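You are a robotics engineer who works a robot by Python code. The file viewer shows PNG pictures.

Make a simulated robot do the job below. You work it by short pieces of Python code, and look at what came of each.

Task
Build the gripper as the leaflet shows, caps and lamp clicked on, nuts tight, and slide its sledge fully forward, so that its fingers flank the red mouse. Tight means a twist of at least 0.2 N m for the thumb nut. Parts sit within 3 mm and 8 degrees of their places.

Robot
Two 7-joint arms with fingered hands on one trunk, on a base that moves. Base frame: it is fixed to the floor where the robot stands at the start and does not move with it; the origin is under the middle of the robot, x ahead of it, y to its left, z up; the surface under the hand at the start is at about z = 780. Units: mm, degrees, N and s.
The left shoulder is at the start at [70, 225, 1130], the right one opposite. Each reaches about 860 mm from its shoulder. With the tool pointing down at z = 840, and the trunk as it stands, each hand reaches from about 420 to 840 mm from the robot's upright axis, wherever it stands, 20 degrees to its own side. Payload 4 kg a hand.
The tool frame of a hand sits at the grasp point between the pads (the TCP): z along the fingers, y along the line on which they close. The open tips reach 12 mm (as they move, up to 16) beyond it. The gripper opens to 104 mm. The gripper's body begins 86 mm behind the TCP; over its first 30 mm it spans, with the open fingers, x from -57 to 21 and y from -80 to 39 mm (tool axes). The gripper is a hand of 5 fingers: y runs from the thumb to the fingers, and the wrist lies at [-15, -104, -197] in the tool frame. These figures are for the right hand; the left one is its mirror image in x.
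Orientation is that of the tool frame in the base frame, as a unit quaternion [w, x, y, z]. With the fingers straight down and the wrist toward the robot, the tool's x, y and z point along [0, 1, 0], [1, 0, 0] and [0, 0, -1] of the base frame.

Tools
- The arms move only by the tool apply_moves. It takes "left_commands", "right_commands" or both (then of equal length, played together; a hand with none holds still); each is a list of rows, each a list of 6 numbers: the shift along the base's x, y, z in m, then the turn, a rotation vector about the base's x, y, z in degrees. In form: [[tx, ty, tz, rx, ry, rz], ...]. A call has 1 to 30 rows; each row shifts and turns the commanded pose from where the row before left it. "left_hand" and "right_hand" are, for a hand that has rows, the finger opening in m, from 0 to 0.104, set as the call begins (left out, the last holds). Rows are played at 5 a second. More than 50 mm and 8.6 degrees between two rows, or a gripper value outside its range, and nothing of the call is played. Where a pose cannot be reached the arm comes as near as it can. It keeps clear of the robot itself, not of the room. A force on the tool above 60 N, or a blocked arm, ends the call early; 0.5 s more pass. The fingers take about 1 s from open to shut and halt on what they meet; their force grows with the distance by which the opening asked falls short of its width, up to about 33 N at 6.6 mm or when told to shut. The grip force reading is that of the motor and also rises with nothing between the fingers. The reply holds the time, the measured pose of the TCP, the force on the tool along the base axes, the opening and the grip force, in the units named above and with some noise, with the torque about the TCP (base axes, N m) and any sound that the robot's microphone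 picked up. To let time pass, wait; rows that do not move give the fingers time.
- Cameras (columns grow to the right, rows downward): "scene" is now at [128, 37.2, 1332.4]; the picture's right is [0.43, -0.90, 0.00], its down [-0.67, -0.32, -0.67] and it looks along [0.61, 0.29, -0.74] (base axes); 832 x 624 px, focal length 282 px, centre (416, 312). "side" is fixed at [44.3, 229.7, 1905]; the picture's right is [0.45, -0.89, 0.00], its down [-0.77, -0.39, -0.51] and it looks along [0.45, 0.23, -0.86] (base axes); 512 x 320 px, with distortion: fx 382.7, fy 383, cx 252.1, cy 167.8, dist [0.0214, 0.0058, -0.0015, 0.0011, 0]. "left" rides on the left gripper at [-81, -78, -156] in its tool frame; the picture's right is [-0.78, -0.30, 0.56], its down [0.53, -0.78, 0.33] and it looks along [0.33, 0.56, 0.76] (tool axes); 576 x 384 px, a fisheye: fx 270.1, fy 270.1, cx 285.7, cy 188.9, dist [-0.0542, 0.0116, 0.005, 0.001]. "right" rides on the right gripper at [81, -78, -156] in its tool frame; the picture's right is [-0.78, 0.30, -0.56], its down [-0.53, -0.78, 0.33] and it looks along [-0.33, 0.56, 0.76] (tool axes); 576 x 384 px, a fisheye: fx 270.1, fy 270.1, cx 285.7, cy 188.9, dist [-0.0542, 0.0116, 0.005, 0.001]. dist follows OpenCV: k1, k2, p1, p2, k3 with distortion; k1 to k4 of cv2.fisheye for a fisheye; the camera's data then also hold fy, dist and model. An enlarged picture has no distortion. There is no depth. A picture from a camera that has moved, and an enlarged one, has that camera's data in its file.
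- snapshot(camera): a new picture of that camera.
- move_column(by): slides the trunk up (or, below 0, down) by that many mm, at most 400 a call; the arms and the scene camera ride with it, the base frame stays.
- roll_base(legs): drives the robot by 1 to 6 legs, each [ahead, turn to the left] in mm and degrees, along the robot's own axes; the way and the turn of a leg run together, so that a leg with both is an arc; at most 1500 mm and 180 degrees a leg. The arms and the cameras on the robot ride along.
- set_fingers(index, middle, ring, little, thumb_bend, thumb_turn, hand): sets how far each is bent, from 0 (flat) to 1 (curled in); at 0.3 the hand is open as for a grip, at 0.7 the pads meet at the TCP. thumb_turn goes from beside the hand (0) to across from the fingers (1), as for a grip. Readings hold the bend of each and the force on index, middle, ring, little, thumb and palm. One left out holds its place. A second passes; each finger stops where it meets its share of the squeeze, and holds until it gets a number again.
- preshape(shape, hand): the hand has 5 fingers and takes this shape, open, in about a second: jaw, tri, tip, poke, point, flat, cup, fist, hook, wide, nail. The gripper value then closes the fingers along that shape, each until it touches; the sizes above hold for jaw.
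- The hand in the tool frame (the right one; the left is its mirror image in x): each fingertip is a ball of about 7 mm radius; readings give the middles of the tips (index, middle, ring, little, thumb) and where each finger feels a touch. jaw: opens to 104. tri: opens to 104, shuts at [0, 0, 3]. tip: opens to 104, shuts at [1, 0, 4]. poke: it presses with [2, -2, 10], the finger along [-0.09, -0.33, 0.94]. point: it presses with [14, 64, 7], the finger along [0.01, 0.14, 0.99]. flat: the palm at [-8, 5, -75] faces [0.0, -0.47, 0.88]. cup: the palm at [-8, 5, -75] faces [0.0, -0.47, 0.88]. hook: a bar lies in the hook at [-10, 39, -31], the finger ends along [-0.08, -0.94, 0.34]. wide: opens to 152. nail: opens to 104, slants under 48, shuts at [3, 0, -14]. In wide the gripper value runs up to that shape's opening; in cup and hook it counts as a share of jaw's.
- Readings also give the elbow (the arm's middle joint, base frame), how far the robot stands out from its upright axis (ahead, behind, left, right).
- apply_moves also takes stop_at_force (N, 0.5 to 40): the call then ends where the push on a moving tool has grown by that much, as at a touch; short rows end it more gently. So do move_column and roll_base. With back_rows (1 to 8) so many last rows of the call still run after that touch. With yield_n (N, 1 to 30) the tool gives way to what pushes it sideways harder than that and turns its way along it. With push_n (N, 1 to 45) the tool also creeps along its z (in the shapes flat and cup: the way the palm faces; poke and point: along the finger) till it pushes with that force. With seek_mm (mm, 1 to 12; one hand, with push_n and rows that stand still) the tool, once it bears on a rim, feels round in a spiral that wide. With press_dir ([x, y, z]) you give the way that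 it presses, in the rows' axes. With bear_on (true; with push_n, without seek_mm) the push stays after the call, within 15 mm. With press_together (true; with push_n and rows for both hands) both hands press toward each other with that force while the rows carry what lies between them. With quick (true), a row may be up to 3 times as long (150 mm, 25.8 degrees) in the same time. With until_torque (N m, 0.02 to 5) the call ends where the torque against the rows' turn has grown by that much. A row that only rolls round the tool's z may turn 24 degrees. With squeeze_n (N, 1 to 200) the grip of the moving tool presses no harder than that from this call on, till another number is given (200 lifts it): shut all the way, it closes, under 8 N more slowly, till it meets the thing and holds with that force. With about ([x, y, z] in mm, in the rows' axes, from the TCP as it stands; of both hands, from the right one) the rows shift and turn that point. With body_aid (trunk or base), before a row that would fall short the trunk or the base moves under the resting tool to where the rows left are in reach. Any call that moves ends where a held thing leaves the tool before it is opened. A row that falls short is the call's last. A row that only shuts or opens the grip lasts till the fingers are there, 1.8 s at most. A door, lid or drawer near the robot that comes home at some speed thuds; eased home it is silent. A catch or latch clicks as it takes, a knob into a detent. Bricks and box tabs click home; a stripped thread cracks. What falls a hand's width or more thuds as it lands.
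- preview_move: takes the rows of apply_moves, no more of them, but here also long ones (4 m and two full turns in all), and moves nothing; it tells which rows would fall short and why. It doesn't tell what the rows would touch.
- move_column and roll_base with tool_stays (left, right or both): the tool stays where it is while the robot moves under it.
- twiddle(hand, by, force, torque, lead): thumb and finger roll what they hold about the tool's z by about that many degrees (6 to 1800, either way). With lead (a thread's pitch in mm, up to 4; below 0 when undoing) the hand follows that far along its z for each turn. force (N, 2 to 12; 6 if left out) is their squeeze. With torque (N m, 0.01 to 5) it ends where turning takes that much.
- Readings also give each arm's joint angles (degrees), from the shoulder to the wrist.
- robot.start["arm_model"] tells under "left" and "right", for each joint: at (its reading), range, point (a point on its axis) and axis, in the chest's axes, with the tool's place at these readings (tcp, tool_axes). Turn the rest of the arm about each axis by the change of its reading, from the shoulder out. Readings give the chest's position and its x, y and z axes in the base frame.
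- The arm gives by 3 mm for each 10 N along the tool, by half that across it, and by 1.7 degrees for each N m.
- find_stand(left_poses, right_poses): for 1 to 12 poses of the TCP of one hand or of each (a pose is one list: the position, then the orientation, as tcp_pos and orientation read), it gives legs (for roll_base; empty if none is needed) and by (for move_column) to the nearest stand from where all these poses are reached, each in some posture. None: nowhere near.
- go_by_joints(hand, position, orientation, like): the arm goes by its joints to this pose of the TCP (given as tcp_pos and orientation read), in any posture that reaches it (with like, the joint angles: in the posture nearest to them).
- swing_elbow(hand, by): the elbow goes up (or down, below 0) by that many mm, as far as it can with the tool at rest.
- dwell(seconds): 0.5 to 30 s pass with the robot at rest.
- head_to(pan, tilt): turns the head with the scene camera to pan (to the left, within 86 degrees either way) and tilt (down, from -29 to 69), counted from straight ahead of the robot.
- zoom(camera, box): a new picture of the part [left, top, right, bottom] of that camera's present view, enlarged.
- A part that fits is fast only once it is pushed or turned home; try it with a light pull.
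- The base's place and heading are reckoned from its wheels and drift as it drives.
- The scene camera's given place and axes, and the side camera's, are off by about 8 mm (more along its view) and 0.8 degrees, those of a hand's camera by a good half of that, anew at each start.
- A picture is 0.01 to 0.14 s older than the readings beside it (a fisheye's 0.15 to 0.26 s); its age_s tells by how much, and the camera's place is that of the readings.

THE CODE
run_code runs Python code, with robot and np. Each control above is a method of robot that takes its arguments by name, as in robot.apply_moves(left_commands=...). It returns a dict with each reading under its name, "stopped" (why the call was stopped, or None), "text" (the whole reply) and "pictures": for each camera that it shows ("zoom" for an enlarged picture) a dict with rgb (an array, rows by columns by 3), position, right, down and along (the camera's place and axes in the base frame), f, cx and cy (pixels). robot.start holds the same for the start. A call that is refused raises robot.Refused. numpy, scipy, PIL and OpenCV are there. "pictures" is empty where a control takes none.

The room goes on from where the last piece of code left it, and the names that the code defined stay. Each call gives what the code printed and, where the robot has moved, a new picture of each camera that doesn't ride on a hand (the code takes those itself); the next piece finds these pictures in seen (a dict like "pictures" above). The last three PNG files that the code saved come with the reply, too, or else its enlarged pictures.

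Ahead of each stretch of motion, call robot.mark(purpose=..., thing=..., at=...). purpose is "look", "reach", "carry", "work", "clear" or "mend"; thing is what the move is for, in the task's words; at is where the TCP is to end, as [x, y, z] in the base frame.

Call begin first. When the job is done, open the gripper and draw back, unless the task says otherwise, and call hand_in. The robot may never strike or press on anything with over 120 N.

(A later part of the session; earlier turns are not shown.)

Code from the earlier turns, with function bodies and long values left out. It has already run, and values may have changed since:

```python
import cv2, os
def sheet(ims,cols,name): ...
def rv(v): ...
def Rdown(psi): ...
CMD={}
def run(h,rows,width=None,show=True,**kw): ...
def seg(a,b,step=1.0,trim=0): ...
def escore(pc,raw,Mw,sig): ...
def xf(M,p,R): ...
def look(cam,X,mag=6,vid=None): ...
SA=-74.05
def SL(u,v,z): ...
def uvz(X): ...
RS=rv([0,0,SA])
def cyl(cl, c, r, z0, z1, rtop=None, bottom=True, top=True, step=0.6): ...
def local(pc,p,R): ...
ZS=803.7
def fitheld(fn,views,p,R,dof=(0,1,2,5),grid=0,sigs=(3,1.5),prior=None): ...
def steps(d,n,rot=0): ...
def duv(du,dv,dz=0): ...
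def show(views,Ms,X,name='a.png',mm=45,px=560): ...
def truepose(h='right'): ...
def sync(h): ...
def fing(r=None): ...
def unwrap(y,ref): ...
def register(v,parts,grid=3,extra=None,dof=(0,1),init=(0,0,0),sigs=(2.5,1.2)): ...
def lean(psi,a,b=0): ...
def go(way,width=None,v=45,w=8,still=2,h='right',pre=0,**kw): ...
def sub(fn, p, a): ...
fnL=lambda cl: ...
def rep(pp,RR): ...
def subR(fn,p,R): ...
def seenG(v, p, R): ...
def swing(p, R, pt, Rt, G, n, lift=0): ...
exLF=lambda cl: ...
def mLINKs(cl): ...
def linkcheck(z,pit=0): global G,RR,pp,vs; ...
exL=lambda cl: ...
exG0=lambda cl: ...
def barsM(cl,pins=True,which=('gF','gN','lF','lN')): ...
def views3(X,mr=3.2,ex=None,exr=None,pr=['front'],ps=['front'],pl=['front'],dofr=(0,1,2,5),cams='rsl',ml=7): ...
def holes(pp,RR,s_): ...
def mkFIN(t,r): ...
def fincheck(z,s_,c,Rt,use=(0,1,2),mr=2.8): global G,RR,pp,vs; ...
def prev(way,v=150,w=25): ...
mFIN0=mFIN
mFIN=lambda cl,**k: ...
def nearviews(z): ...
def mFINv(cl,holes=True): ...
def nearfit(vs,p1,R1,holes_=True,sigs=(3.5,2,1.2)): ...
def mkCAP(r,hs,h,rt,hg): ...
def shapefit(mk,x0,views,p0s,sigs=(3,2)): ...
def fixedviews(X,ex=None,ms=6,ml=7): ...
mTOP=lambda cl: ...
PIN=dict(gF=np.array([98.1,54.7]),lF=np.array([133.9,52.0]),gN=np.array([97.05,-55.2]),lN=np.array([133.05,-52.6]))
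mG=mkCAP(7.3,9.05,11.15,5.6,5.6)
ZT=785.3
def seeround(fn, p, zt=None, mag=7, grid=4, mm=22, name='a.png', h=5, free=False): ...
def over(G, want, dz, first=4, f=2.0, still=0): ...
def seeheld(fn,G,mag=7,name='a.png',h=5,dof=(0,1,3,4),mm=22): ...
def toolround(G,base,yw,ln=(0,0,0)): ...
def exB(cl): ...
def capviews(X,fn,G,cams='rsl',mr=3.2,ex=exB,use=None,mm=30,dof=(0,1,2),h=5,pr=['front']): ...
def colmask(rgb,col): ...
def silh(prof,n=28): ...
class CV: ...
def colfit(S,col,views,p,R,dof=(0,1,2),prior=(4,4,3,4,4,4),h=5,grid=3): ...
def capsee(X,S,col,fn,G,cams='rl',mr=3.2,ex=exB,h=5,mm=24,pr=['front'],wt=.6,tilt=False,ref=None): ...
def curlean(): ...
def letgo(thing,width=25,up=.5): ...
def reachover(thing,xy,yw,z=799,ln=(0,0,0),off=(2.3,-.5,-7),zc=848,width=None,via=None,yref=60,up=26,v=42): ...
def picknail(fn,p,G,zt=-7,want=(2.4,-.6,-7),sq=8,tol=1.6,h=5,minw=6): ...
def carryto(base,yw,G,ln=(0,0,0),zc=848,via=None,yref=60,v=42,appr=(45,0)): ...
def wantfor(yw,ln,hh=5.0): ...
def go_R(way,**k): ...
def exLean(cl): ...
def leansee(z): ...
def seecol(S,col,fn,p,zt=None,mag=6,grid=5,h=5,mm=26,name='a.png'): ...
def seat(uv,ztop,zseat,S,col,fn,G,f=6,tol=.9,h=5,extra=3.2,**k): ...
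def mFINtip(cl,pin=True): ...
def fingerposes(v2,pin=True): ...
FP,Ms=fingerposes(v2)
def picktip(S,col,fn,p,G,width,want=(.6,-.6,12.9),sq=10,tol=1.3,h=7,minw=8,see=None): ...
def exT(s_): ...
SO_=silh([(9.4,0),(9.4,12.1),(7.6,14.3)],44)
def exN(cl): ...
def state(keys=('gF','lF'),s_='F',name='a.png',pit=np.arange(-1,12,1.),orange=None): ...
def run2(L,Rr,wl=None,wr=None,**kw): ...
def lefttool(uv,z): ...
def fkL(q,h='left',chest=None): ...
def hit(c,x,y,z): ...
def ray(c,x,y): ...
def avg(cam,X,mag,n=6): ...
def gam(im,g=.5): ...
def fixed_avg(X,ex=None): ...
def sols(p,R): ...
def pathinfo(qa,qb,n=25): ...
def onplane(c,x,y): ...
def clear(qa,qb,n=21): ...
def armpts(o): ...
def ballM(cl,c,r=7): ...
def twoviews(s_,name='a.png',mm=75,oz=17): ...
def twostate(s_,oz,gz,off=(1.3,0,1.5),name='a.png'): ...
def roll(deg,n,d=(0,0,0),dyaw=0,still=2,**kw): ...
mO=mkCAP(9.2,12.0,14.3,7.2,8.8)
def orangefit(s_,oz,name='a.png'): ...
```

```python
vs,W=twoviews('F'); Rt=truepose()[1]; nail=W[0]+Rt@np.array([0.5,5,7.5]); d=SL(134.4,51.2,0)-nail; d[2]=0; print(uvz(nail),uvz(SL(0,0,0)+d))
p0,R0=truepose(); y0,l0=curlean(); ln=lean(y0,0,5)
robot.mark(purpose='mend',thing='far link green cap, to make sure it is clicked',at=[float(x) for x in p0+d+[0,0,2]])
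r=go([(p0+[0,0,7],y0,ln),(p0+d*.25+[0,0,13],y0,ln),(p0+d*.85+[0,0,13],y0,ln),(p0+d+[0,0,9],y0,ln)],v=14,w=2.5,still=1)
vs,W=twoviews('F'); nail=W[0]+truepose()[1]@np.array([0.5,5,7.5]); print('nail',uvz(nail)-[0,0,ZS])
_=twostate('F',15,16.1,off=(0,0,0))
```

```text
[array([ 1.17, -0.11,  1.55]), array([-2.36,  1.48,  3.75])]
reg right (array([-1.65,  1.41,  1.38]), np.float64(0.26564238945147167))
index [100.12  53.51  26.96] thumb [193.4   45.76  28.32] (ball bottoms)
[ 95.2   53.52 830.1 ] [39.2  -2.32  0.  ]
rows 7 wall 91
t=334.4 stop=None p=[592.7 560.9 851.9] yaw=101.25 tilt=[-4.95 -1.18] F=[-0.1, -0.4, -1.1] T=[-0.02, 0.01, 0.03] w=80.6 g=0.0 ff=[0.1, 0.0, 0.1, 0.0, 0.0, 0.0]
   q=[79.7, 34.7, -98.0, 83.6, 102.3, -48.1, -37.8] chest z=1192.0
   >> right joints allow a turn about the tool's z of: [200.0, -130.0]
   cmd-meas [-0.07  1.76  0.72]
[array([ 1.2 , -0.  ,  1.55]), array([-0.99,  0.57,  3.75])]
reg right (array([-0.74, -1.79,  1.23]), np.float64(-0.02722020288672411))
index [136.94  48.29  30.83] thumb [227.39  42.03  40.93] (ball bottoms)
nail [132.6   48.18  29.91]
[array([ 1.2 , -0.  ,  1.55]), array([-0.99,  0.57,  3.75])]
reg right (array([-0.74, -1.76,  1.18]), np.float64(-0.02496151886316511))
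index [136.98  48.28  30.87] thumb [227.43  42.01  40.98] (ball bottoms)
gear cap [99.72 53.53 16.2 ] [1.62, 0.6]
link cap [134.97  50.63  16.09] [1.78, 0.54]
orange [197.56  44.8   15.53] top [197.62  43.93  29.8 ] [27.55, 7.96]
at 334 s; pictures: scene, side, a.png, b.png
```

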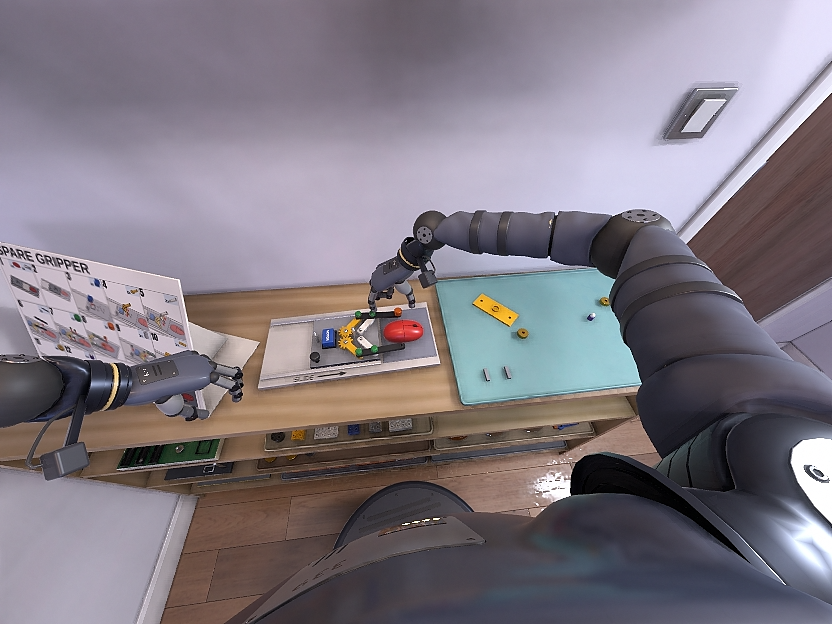

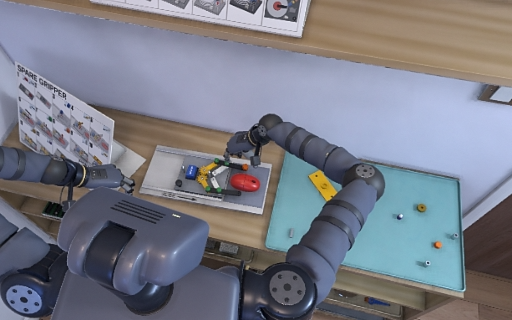

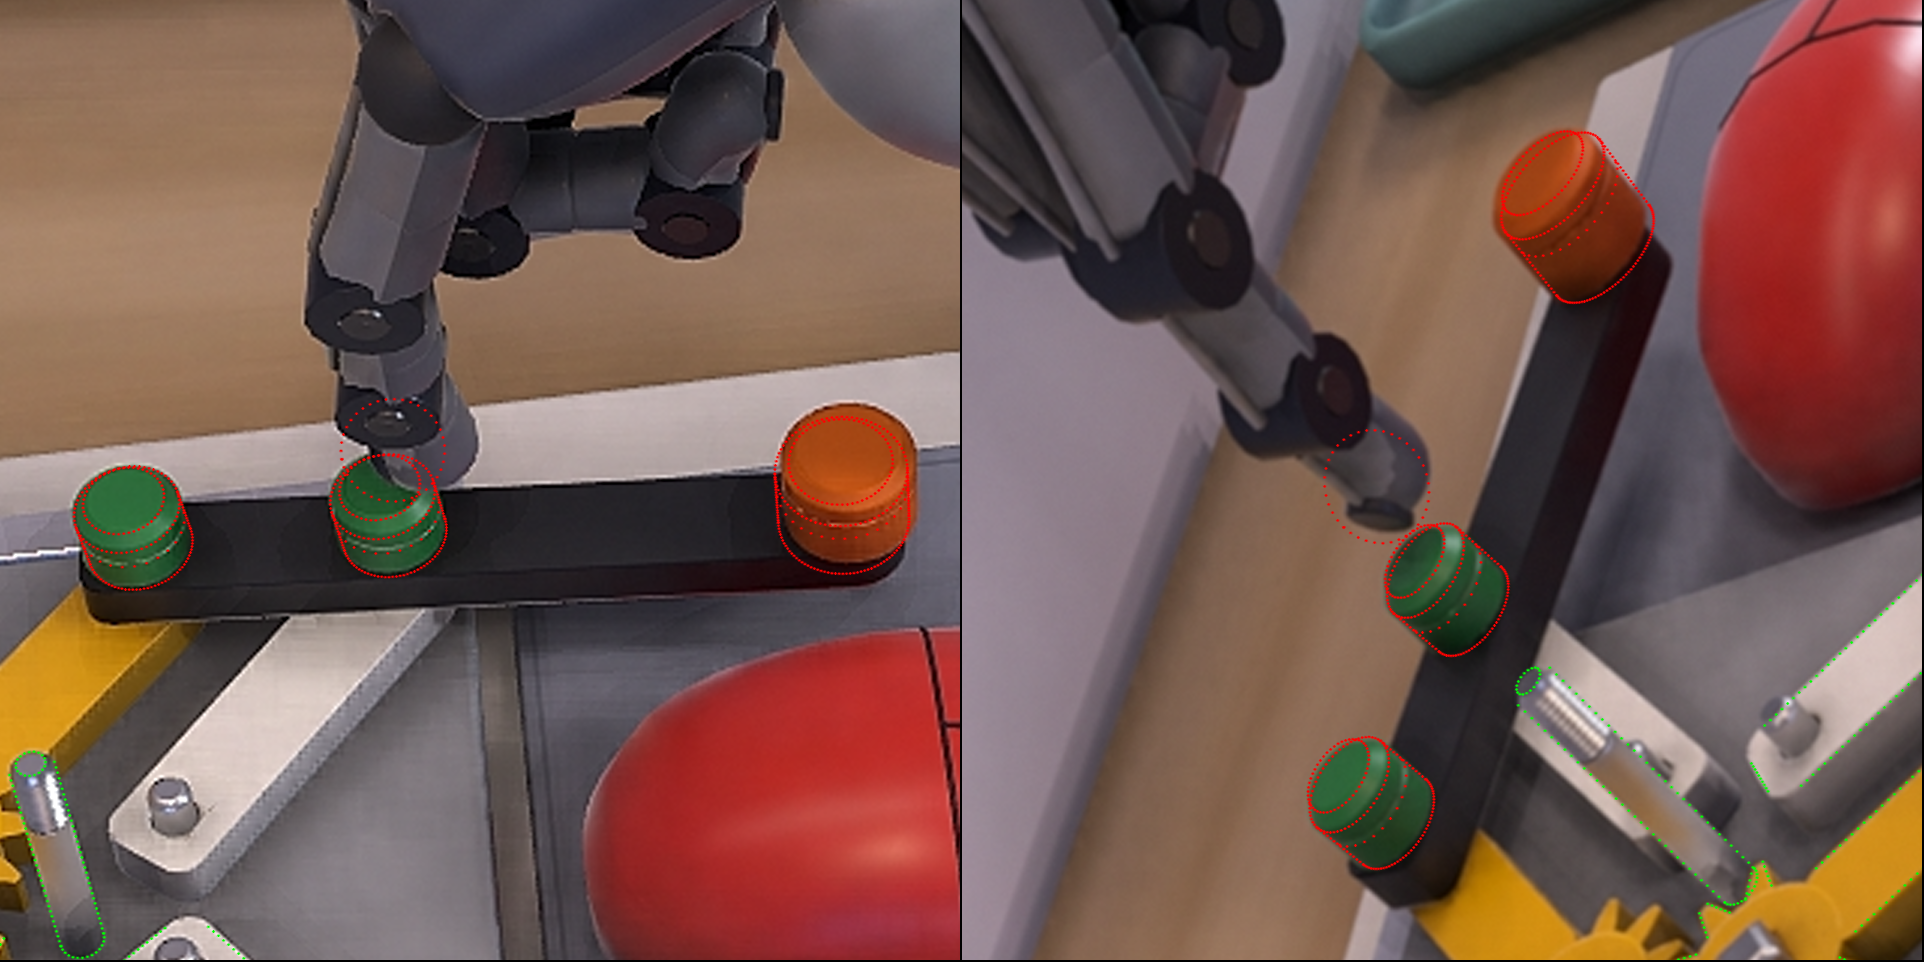

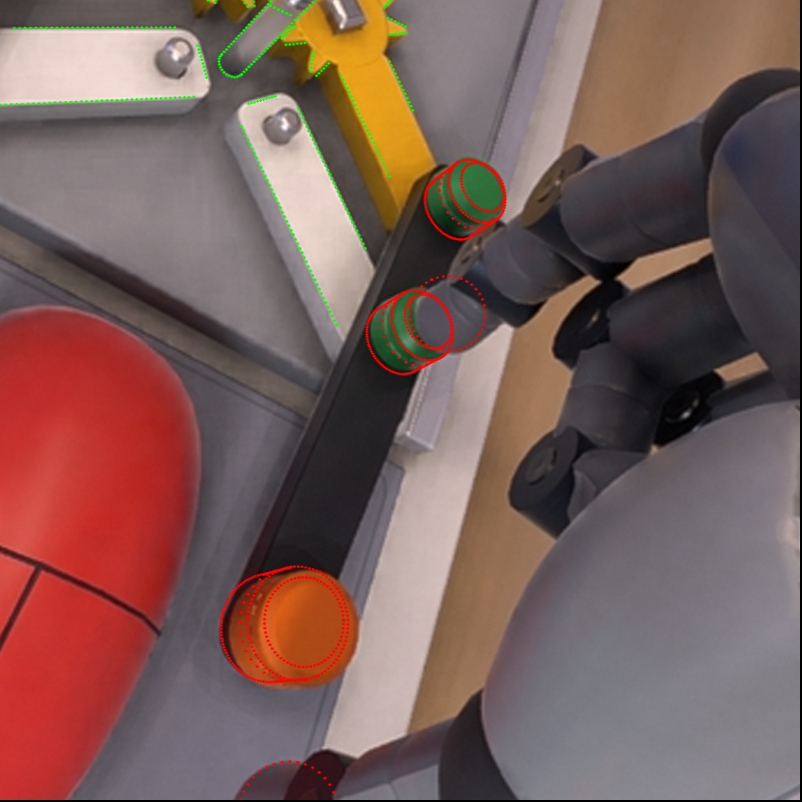

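```python
r=run('right',steps(duv(-1.6,1.3,-2),1)+steps(duv(-.6,.5,-9.5),6),stop_at_force=11); fing()
_=twostate('F',15,16.1,off=(0,0,0))
```

```text
t=336.3 stop=None p=[593.2 563.1 847.6] yaw=101.37 tilt=[-4.15 -1.1 ] F=[-0.6, -2.0, 8.9] T=[0.41, 0.1, 0.05] w=79.6 g=0.1 ff=[9.8, 0.0, 0.0, 0.0, 0.0, 0.0]
   q=[78.4, 34.2, -97.3, 82.3, 102.7, -47.5, -39.2] chest z=1192.2
   >> right joints allow a turn about the tool's z of: [200.0, -120.0]
   cmd-meas [ 0.56  2.17 -6.48]
   tips [[-0.6, 44.6, 4.0], [-7.4, -2.9, -47.0], [-25.0, -6.8, -55.4], [-35.7, -8.0, -61.8], [-0.1, -45.5, 3.3]] 
   touch [[2.6, 49.9, 10.9], None, None, None, None] [9.8, 0.0, 0.0, 0.0, 0.0, 0.0] [0.4, 0.93, 0.95, 0.96, 0.39, 0.99]
[array([ 1.17, -0.11,  1.55]), array([-2.12,  1.22,  3.75])]
reg right (array([-0.75,  0.98,  3.16]), np.float64(0.12512985599778403))
index [138.03  51.15  25.95] thumb [227.49  43.16  33.17] (ball bottoms)
gear cap [99.26 53.89 16.25] [1.49, 0.69]
link cap [134.37  51.17  15.91] [1.75, 0.59]
orange [197.26  46.34  14.64] top [197.71  45.74  28.92] [24.41, 1.36]
at 336 s; pictures: scene, side, a.png, b.png
```

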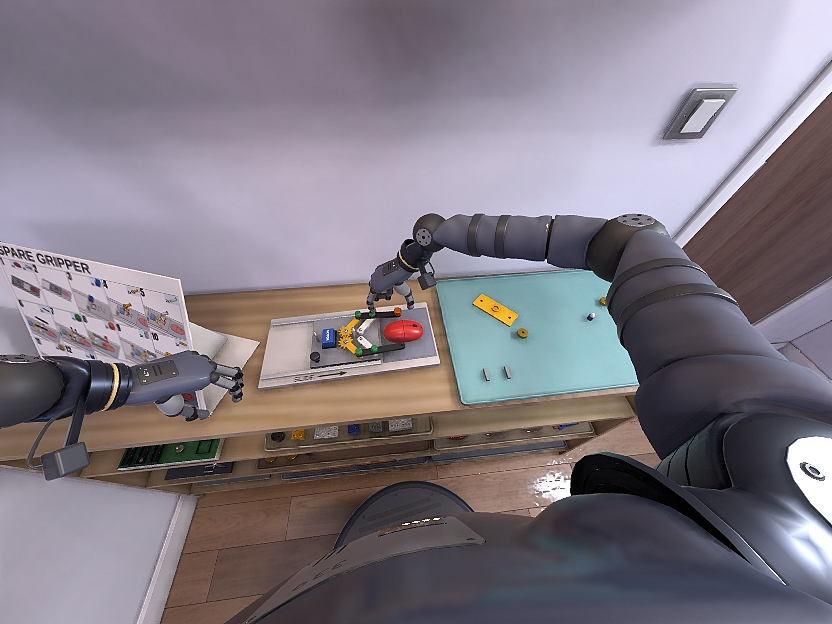

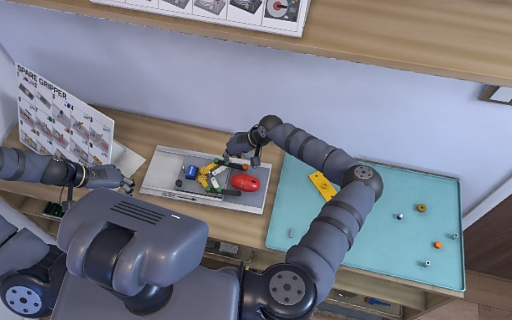

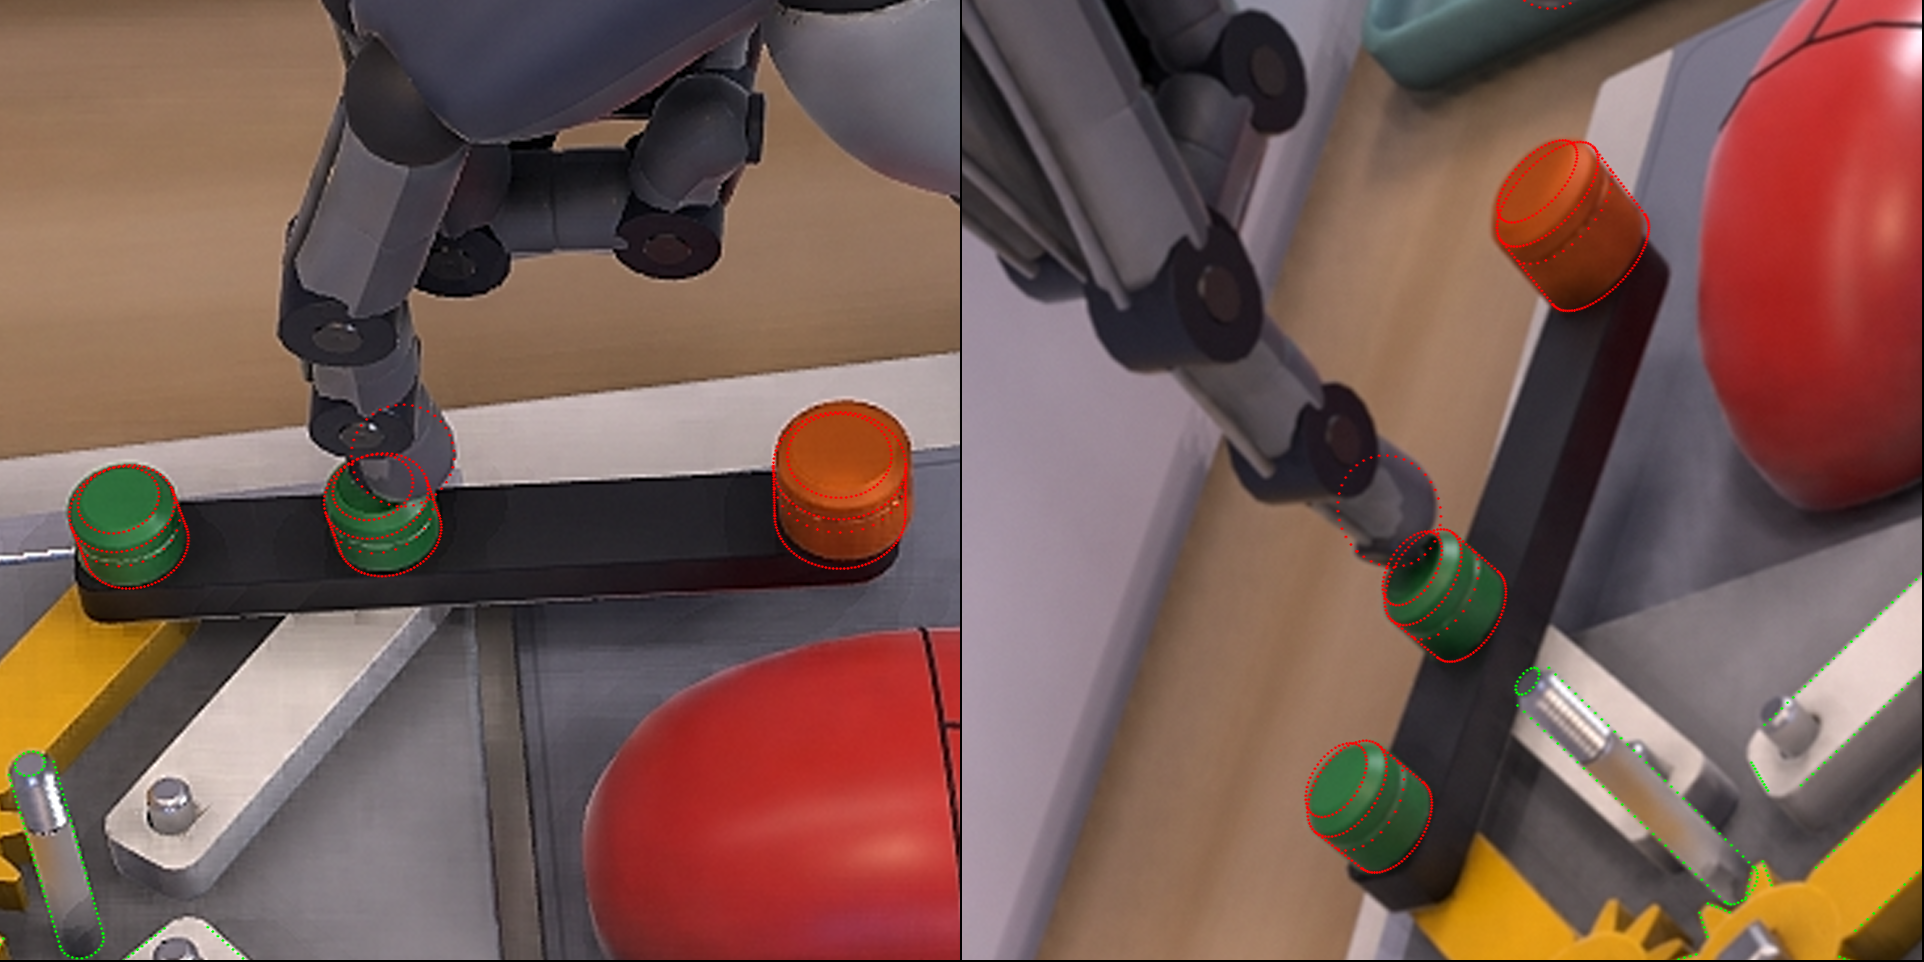

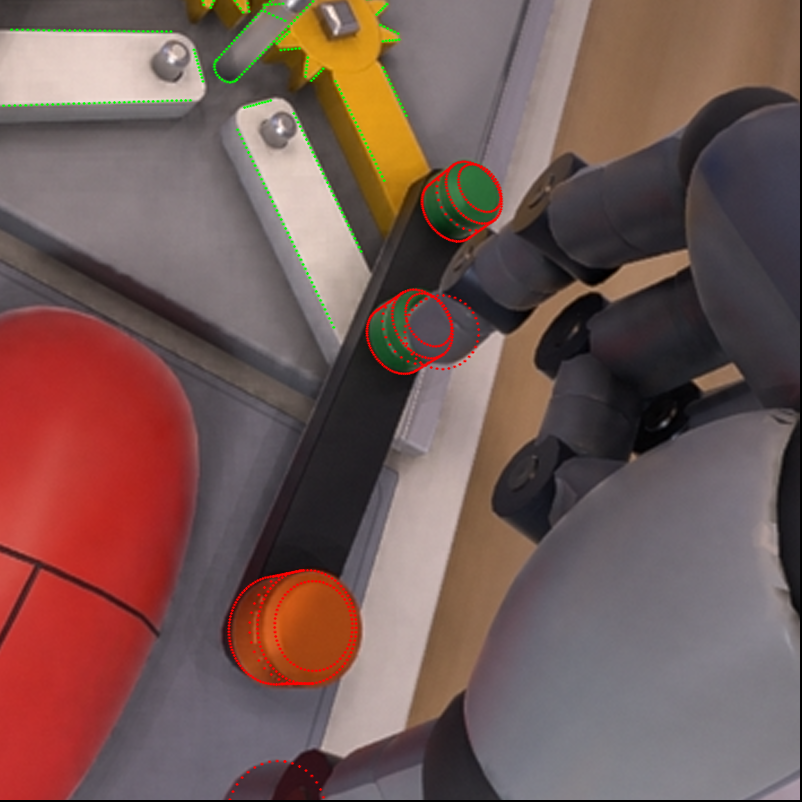

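```python
def reach2(thing,xy,yw,hov=27,ln=(0,0,0),off=(.6,-.6,12.9),zc=885,width=None,via=None,yref=60,up=26,v=44,z0=ZT):
    p0=CMD['right'][0]; y0,l0=curlean(); y0=unwrap(y0,yref); ln=np.array(ln,float)
    fin=np.r_[xy,z0]-rv(ln)@Rdown(yw)@np.array(off,float); tgt=fin+[0,0,hov]
    robot.mark(purpose='reach',thing=thing,at=[float(x) for x in fin])
    d=tgt[:2]-p0[:2]; D=np.linalg.norm(d); d/=D
    way=[(p0+[0,0,up],y0,l0),(np.r_[p0[:2]+d*80,max(zc,p0[2]+up+10)],y0+(yw-y0)*.17,l0*.6+ln*.1)]+(via or [])+[(np.r_[tgt[:2]-d*42,tgt[2]+28],yw-(yw-y0)*.08,ln*.95),(tgt,yw,ln)]
    return go(way,v=v,w=7.5,still=3,width=width)
r=reach2('second orange cap',(636.5,-84),98,width=34,up=28)
if r: fing(); pO,G=seecol(SO_,'orange',mO,np.array([636.5,-84,ZT]),h=7)
```

```text
NOT RUN 20 wall 91.28406104652674 right hand would fall short: row 16, 17 (row 16: the arm is stretched; short by 8.0 mm and 0.0 degrees; the last pose is in reach with the trunk moved by -150.0 mm; with body_aid the robot looks for a place from which the rows are in reach)
right fingertips at the last pose, as now bent (base frame): [[631.0, -41.0, 820.0], [645.0, -87.0, 871.0], [662.0, -89.0, 879.0], [673.0, -89.0, 886.0], [643.0, -131.0, 821.0]]
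at 336 s; pictures: scene, side
```

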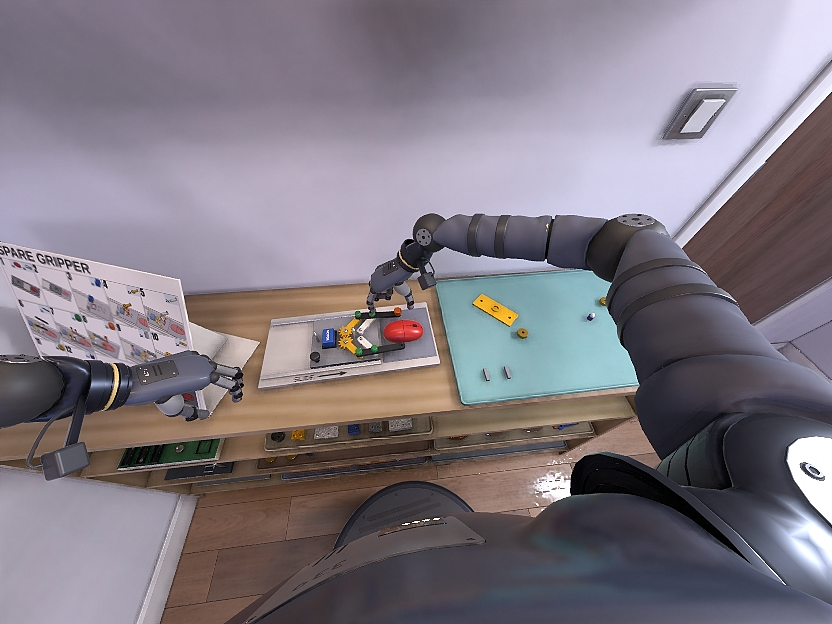

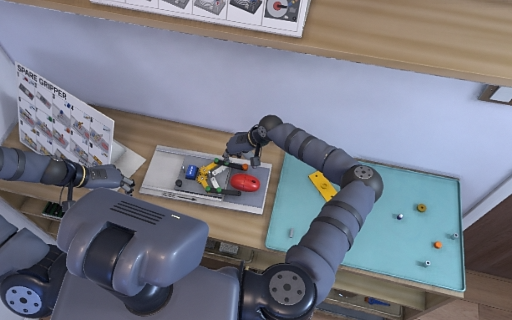

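```python
r=reach2('second orange cap',(636.5,-84),55,width=34,up=28)
if r: fing(); pO,G=seecol(SO_,'orange',mO,np.array([636.5,-84,ZT]),h=7)
```

```text
rows 20 wall 91
t=340.4 stop=None p=[638.3 -87.4 824.1] yaw=54.72 tilt=[-0.07 -0.22] F=[0.1, 0.1, 0.2] T=[-0.04, -0.02, -0.01] w=33.6 g=0.1 ff=[0.0, 0.0, 0.0, 0.0, 0.0, 0.0]
   q=[56.9, 85.8, -98.9, 44.4, 163.6, -61.9, -103.2] chest z=1193.5
   >> right joints allow a turn about the tool's z of: [50.0, -20.0]
   cmd-meas [-0.96  3.55  1.1 ]
   tips [[-0.4, 23.8, 4.0], [-8.9, -3.0, -47.2], [-25.0, -6.8, -55.4], [-35.7, -8.0, -61.8], [-0.1, -25.2, 3.0]] 
   touch None [0.0, 0.0, 0.0, 0.0, 0.0, 0.0] [0.57, 0.93, 0.95, 0.96, 0.58, 1.0]
base in tool [ 2.61  1.68 39.71] world [634.86 -83.09 786.22] [0.03]
at 340 s; pictures: scene, side, a.png
```

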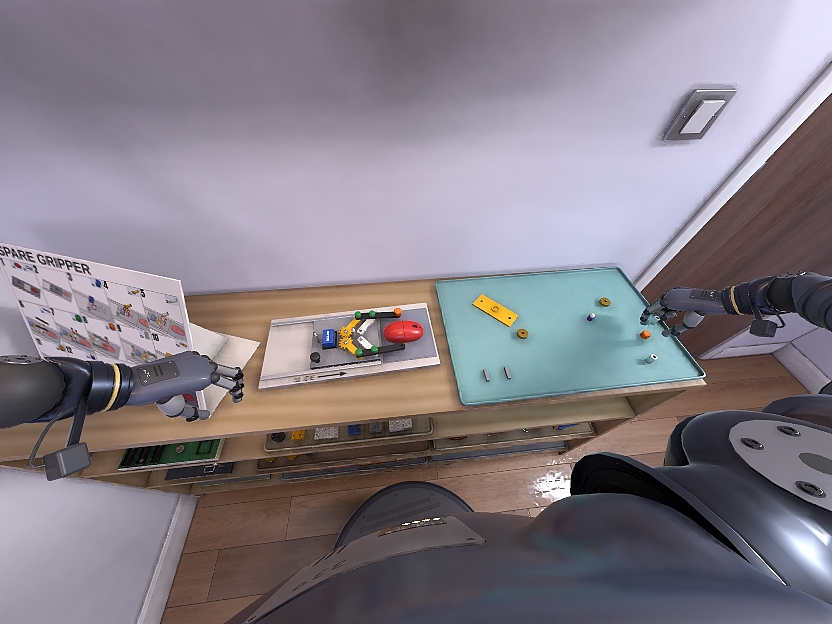

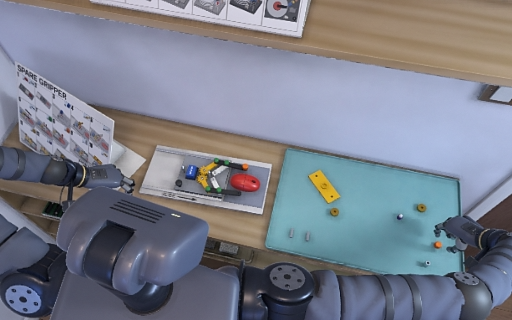

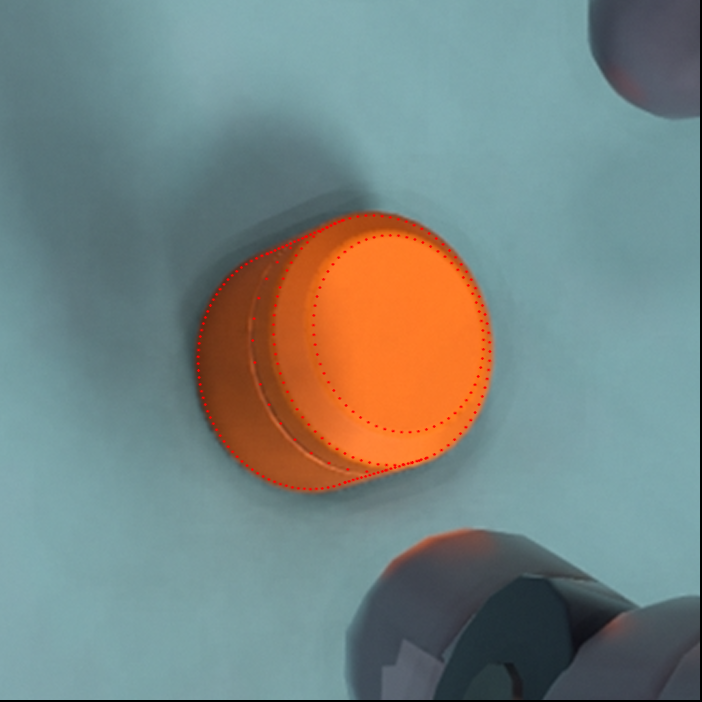

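```python
sync('right')
t=robot.preview_move(right_commands=steps([0,3,-28],3))['text']; print(t.split('\n')[0])
if 'fall short' not in t:
    G=picktip(SO_,'orange',mO,pO,G,34); print(G)
```

```text
every row is in reach
shift [ -0.26   2.99 -26.82]
t=341.9 stop=None p=[636.8 -83.  797.2] yaw=54.72 tilt=[-0.03 -0.11] F=[0.7, 0.3, 0.8] T=[0.0, 0.01, -0.02] w=33.6 g=0.1 ff=[0.0, 0.0, 0.0, 0.1, 0.0, 0.0]
   q=[42.0, 82.4, -85.7, 41.0, 165.0, -61.2, -105.5] chest z=1193.5
   >> right joints allow a turn about the tool's z of: [0.0, -10.0]
   cmd-meas [-1.13  0.07  1.92]
   tips [[-0.4, 23.8, 4.0], [-8.9, -3.0, -47.2], [-25.0, -6.8, -55.4], [-35.7, -8.0, -61.8], [-0.1, -25.2, 3.0]] 
   touch None [0.0, 0.0, 0.0, 0.1, 0.0, 0.0] [0.57, 0.93, 0.95, 0.96, 0.58, 1.0]
base in tool [ 1.11 -3.99 10.33] world [632.16 -84.54 785.56] [19.92]
t=343.4 stop=None p=[635.6 -84.6 798.3] yaw=54.72 tilt=[-0.07 -0.22] F=[0.1, 0.0, 0.0] T=[0.01, 0.04, 0.01] w=15.5 g=10.1 ff=[7.9, 0.0, 0.0, 0.0, 7.8, 0.0]
   q=[40.5, 82.6, -84.3, 41.0, 165.0, -61.3, -105.7] chest z=1193.5
   >> right joints allow a turn about the tool's z of: [0.0, -10.0]
   cmd-meas [-1.42  0.24  0.82]
   tips [[1.4, 15.4, 3.2], [-7.9, -3.7, -50.4], [-25.4, -6.8, -57.7], [-36.2, -7.7, -65.1], [0.6, -13.9, 3.2]] 
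   touch [[0.5, 9.7, 3.5], None, None, None, [0.1, -9.3, 3.1]] [7.9, 0.0, 0.0, 0.0, 7.8, 0.0] [0.64, 0.95, 0.97, 0.98, 0.65, 1.0]
(array([ 0.6 , -0.6 , 10.33]), array([[-0.82,  0.58,  0.  ],
       [ 0.58,  0.82, -0.  ],
       [-0.  , -0.  , -1.  ]]))
at 343 s; pictures: scene, side, a.png
```

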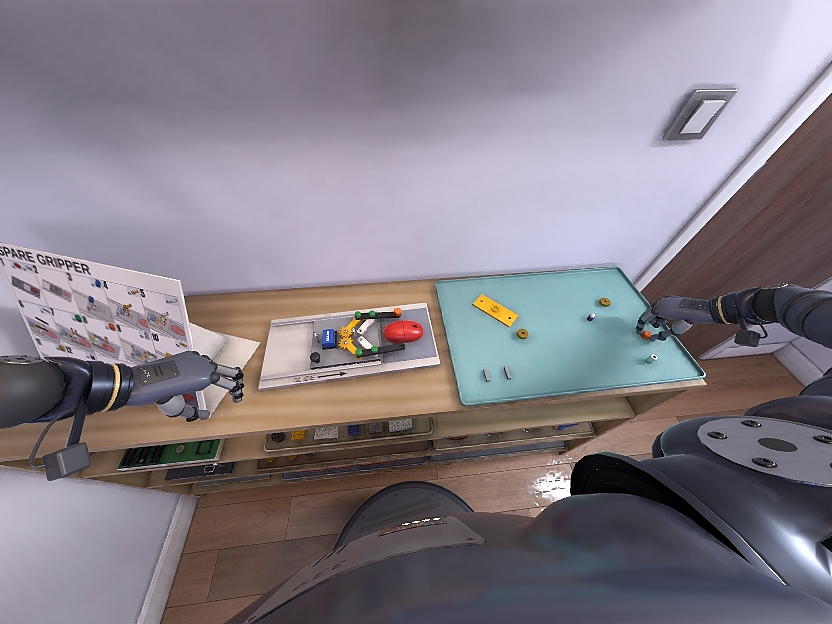

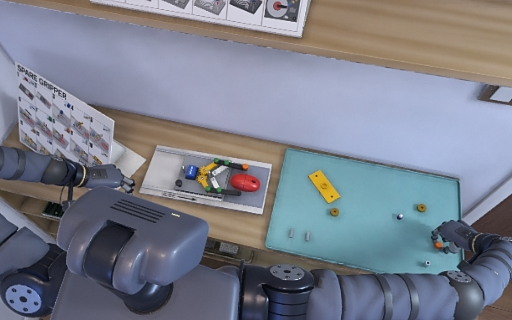

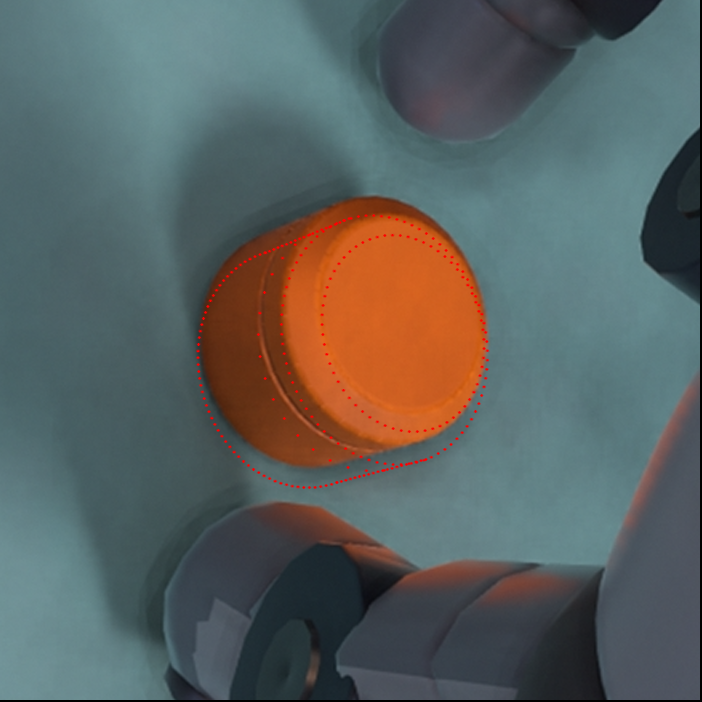

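```python
G=(np.array([.5,.3,12.6]),G[1]); G=seeheld(mO,G,h=7,dof=(0,1,2,3,4))
a=look('right',truepose()[0],6); x=a[1]['rgb']; m=colmask(x,'orange'); sheet([x,(np.dstack([m]*3)*255).astype(np.uint8)],2,'b.png')
```

```text
base in tool [ 0.88 -0.91  8.31] axis [-0.01 -0.03  1.  ] score 1.27
at 343 s; pictures: a.png, b.png
```

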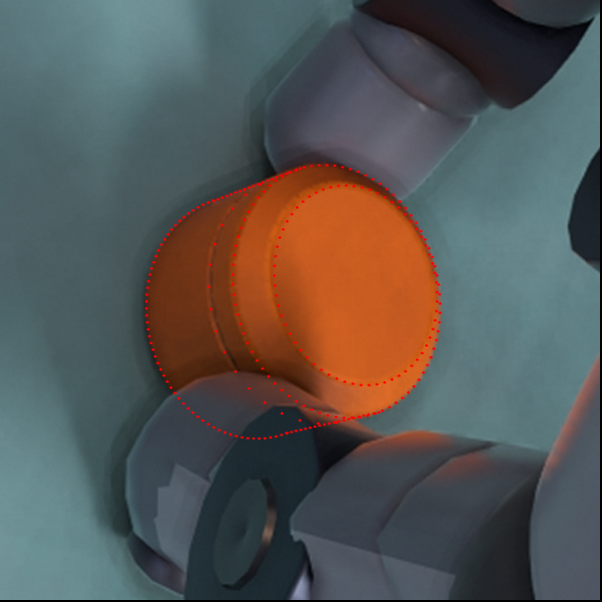

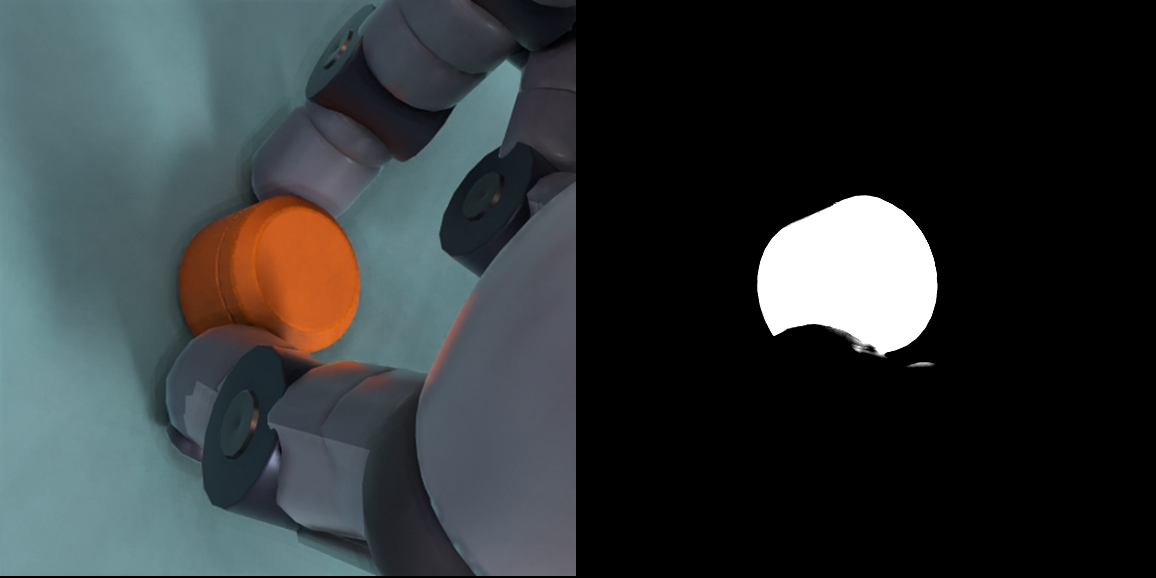

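```python
_cm=colmask
def colmask(rgb,col):
    m=_cm(rgb,col)
    if col=='orange':
        core=cv2.morphologyEx((m>.9).astype(np.uint8),cv2.MORPH_OPEN,np.ones((9,9),np.uint8)); m=m*cv2.dilate(core,np.ones((7,7),np.uint8))
    return m
G=(np.array([-.7,.7,12.0]),Rdown(0).T@np.eye(3)); G=(G[0],Rdown(109).T)
base=SL(197.4,-48.1,ZS+1.7+24+7); ywN=SA+3.3+180
robot.mark(purpose='carry',thing='second orange cap',at=[float(x) for x in toolround(G,base-[0,0,10],ywN)])
sync('right')
r=carryto(base,ywN,G,zc=862,via=[(np.array([600,130,868.]),66,np.zeros(3)),(np.array([540,330,872.]),92,np.zeros(3))],yref=60)
if r: c,Q,vs=capsee(SL(197.4,-48,ZS+30),SO_,'orange',mO,G,cams='rsl',ex=exT('N'),mr=2.6,wt=.62,h=7)
```

```text
rows 20 wall 175
t=347.5 stop=None p=[503.8 522.8 849.1] yaw=109.56 tilt=[ 0.04 -0.23] F=[0.4, 0.2, 0.9] T=[-0.04, 0.0, 0.0] w=14.4 g=9.9 ff=[9.0, 0.0, 0.1, 0.0, 8.8, 0.1]
   q=[54.8, 44.0, -70.3, 103.9, 86.0, -59.2, -37.4] chest z=1193.2
   >> right joints allow a turn about the tool's z of: [120.0, -160.0]
   cmd-meas [ 0.79 -0.74 -0.7 ]
   tips [[1.0, 14.4, 4.0], [-7.9, -1.1, -58.4], [-24.6, -3.9, -65.6], [-36.6, -4.8, -69.7], [0.6, -13.9, 3.2]] 
   touch [[-0.6, 9.4, 2.7], None, None, None, [-0.1, -8.9, 1.8]] [9.0, 0.0, 0.1, 0.0, 8.8, 0.1] [0.64, 1.0, 1.0, 1.0, 0.65, 1.0]
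reg [(array([ 0.43,  5.31, -2.07]), 0.05), (array([1.18, 0.08, 1.55]), 0.0), (array([-1.27,  0.81,  3.75]), 0.0)]
pred [200.06 -51.54  35.2 ] hand view [198.6  -48.26  35.2 ] [60.09]
all [198.1  -47.2   35.39] [128.94, 170.06, 47.87]
free [198.74 -47.26  35.74] axis(uv) [-0.11  0.05  0.99] [157.22, 202.63, 59.31]
at 348 s; pictures: scene, side, a.png
```

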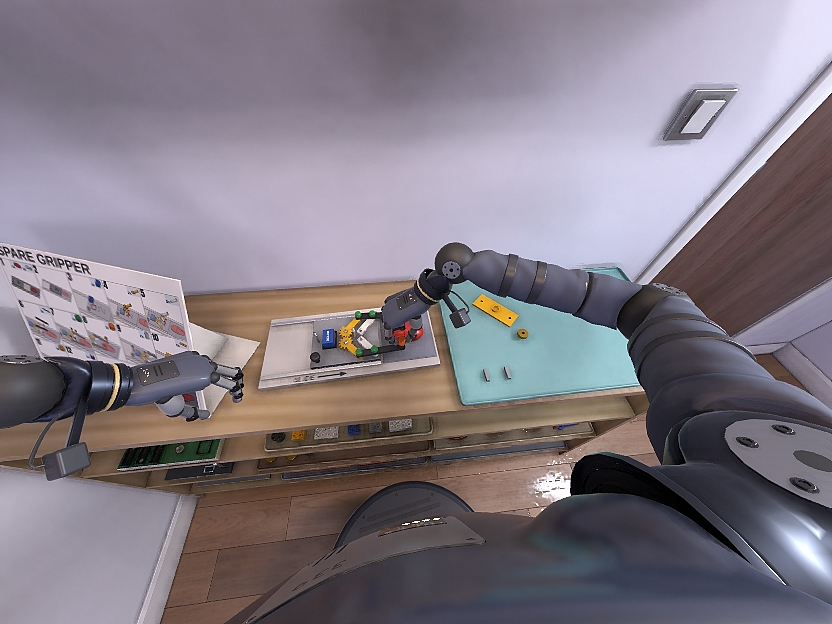

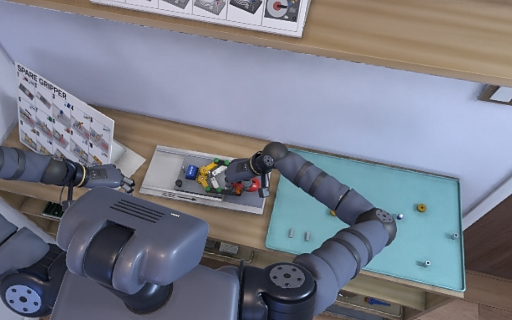

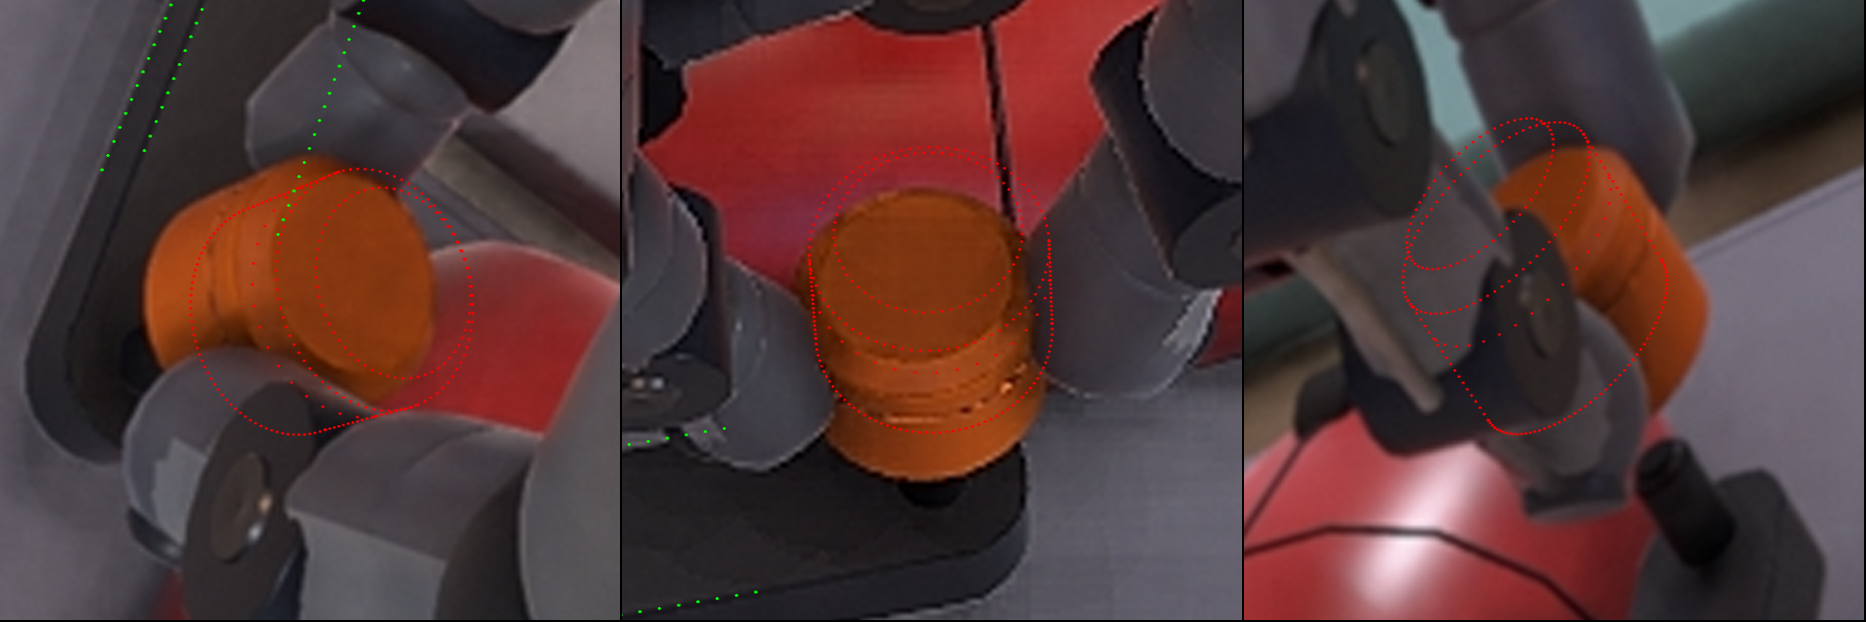

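```python
def colmask(rgb,col):
    m=_cm(rgb,col)
    if col=='orange':
        x=cv2.GaussianBlur(rgb.astype(np.float32),(0,0),.8)+4; m=np.minimum(m,np.clip((x[...,1]/x[...,2]-1.3)/.5,0,1))
        core=cv2.morphologyEx((m>.9).astype(np.uint8),cv2.MORPH_OPEN,np.ones((7,7),np.uint8)); m=m*cv2.dilate(core,np.ones((7,7),np.uint8))
    return m.astype(np.float32)
def pinM(cl): 
    return np.vstack([cyl(cl,(100,0),2.55,0,8.6,1.7)])
def nearsee(zc,name='a.png'):
    X=SL(150,-35,ZS+20)
    v2=[register(avg('scene',X,6,3),['front'],extra=exB,init=(1.15,-.2,1.55),grid=1),register(avg('left',X,6,3),['front'],extra=exB,init=(-1,.9,3.75),grid=2)]
    p,R=FP['N']; fb=lambda cl:(lambda m:m[m[:,0]>46])(mFIN0(cl,holes=False,pin=False))
    c=[]
    for dp in np.arange(-1,8,1.):
        R1=R@rv([0,dp,0]); p1=p+(R-R1)@[43,0,-8]; c.append((sum(escore(v[0],v[1],xf(fb(local(v[0],p1,R1)),p1,R1),1.5) for v in v2),p1,R1))
    _,p,R=max(c,key=lambda t:t[0]); p,R,Mb=fitheld(fb,v2,p,R,dof=(0,1,2,3,4,5),sigs=(1.5,1.0),prior=(1,1,.5,2,2,2)); rep(p,R)
    pin=p+R@[100,0,0]; print('reg',[v[3] for v in v2],'pin base',uvz(pin)-[0,0,ZS],'top',uvz(p+R@[100,0,9.3])-[0,0,ZS])
    vr=register(avg('right',SL(170,-35,ZS+18),3,3),['front'],extra=lambda cl: np.vstack([subR(lambda c:(lambda m:m[(m[:,1]<2)])(fb(c)),p,R)(cl)]*3+[sub(mG,(*PIN['lN'],16.1),0)(cl),exB(cl)]),dof=(0,1,2,5),init=(0,1,1.5),grid=3.5); print('right',vr[3:])
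    vs=[vr]+v2
    q,Q,c=colfit(SO_,'orange',vs,SL(197.4,-49,ZS+zc),np.eye(3),dof=(0,1,2,3,4),prior=(6,6,6,5,5,5),h=7,grid=3); print('colour',uvz(q)-[0,0,ZS],RS.T@Q[:,2],c)
    q2,Q2,Ms=fitheld(mO,vs[:2],q,Q,dof=(0,1,2,3,4),sigs=(2,1.2),prior=(3,3,3,5,5)); print('edges ',uvz(q2)-[0,0,ZS],RS.T@Q2[:,2])
    vv=[(v[0],dict(v[1],rgb=gam(v[1]['rgb'],.6)),xf(np.vstack([fb(local(v[0],p,R)),pinM(local(v[0],p,R))]),p,R)) for v in vs]
    show(vv,[xf(np.vstack([mO(local(v[0],q,Q)),seg([0,0,-14],[0,0,0],.7)]),q,Q) for v in vs],(q+pin)/2+[0,0,4],mm=23,px=640,name=name); return uvz(q)-[0,0,ZS],uvz(p+R@[100,0,9.3])-[0,0,ZS],Q
c,pt,Q=nearsee(31)
```

```text
uvz [ 97.91 -54.32  17.07] ang 3.78 tilt [-0.66  1.38]
reg [array([1.2 , 0.05, 1.55]), array([-1.62,  0.94,  3.75])] pin base [197.66 -47.73  14.67] top [197.88 -47.61  23.96]
right (array([ 0.28,  3.36, -0.3 ]), np.float64(0.05983111421981846))
colour [197.17 -49.56  32.18] [-0.02  0.02  1.  ] [1.09, 0.65, 0.68]
edges  [196.99 -49.95  32.75] [-0.    0.04  1.  ]
at 348 s; pictures: a.png
```

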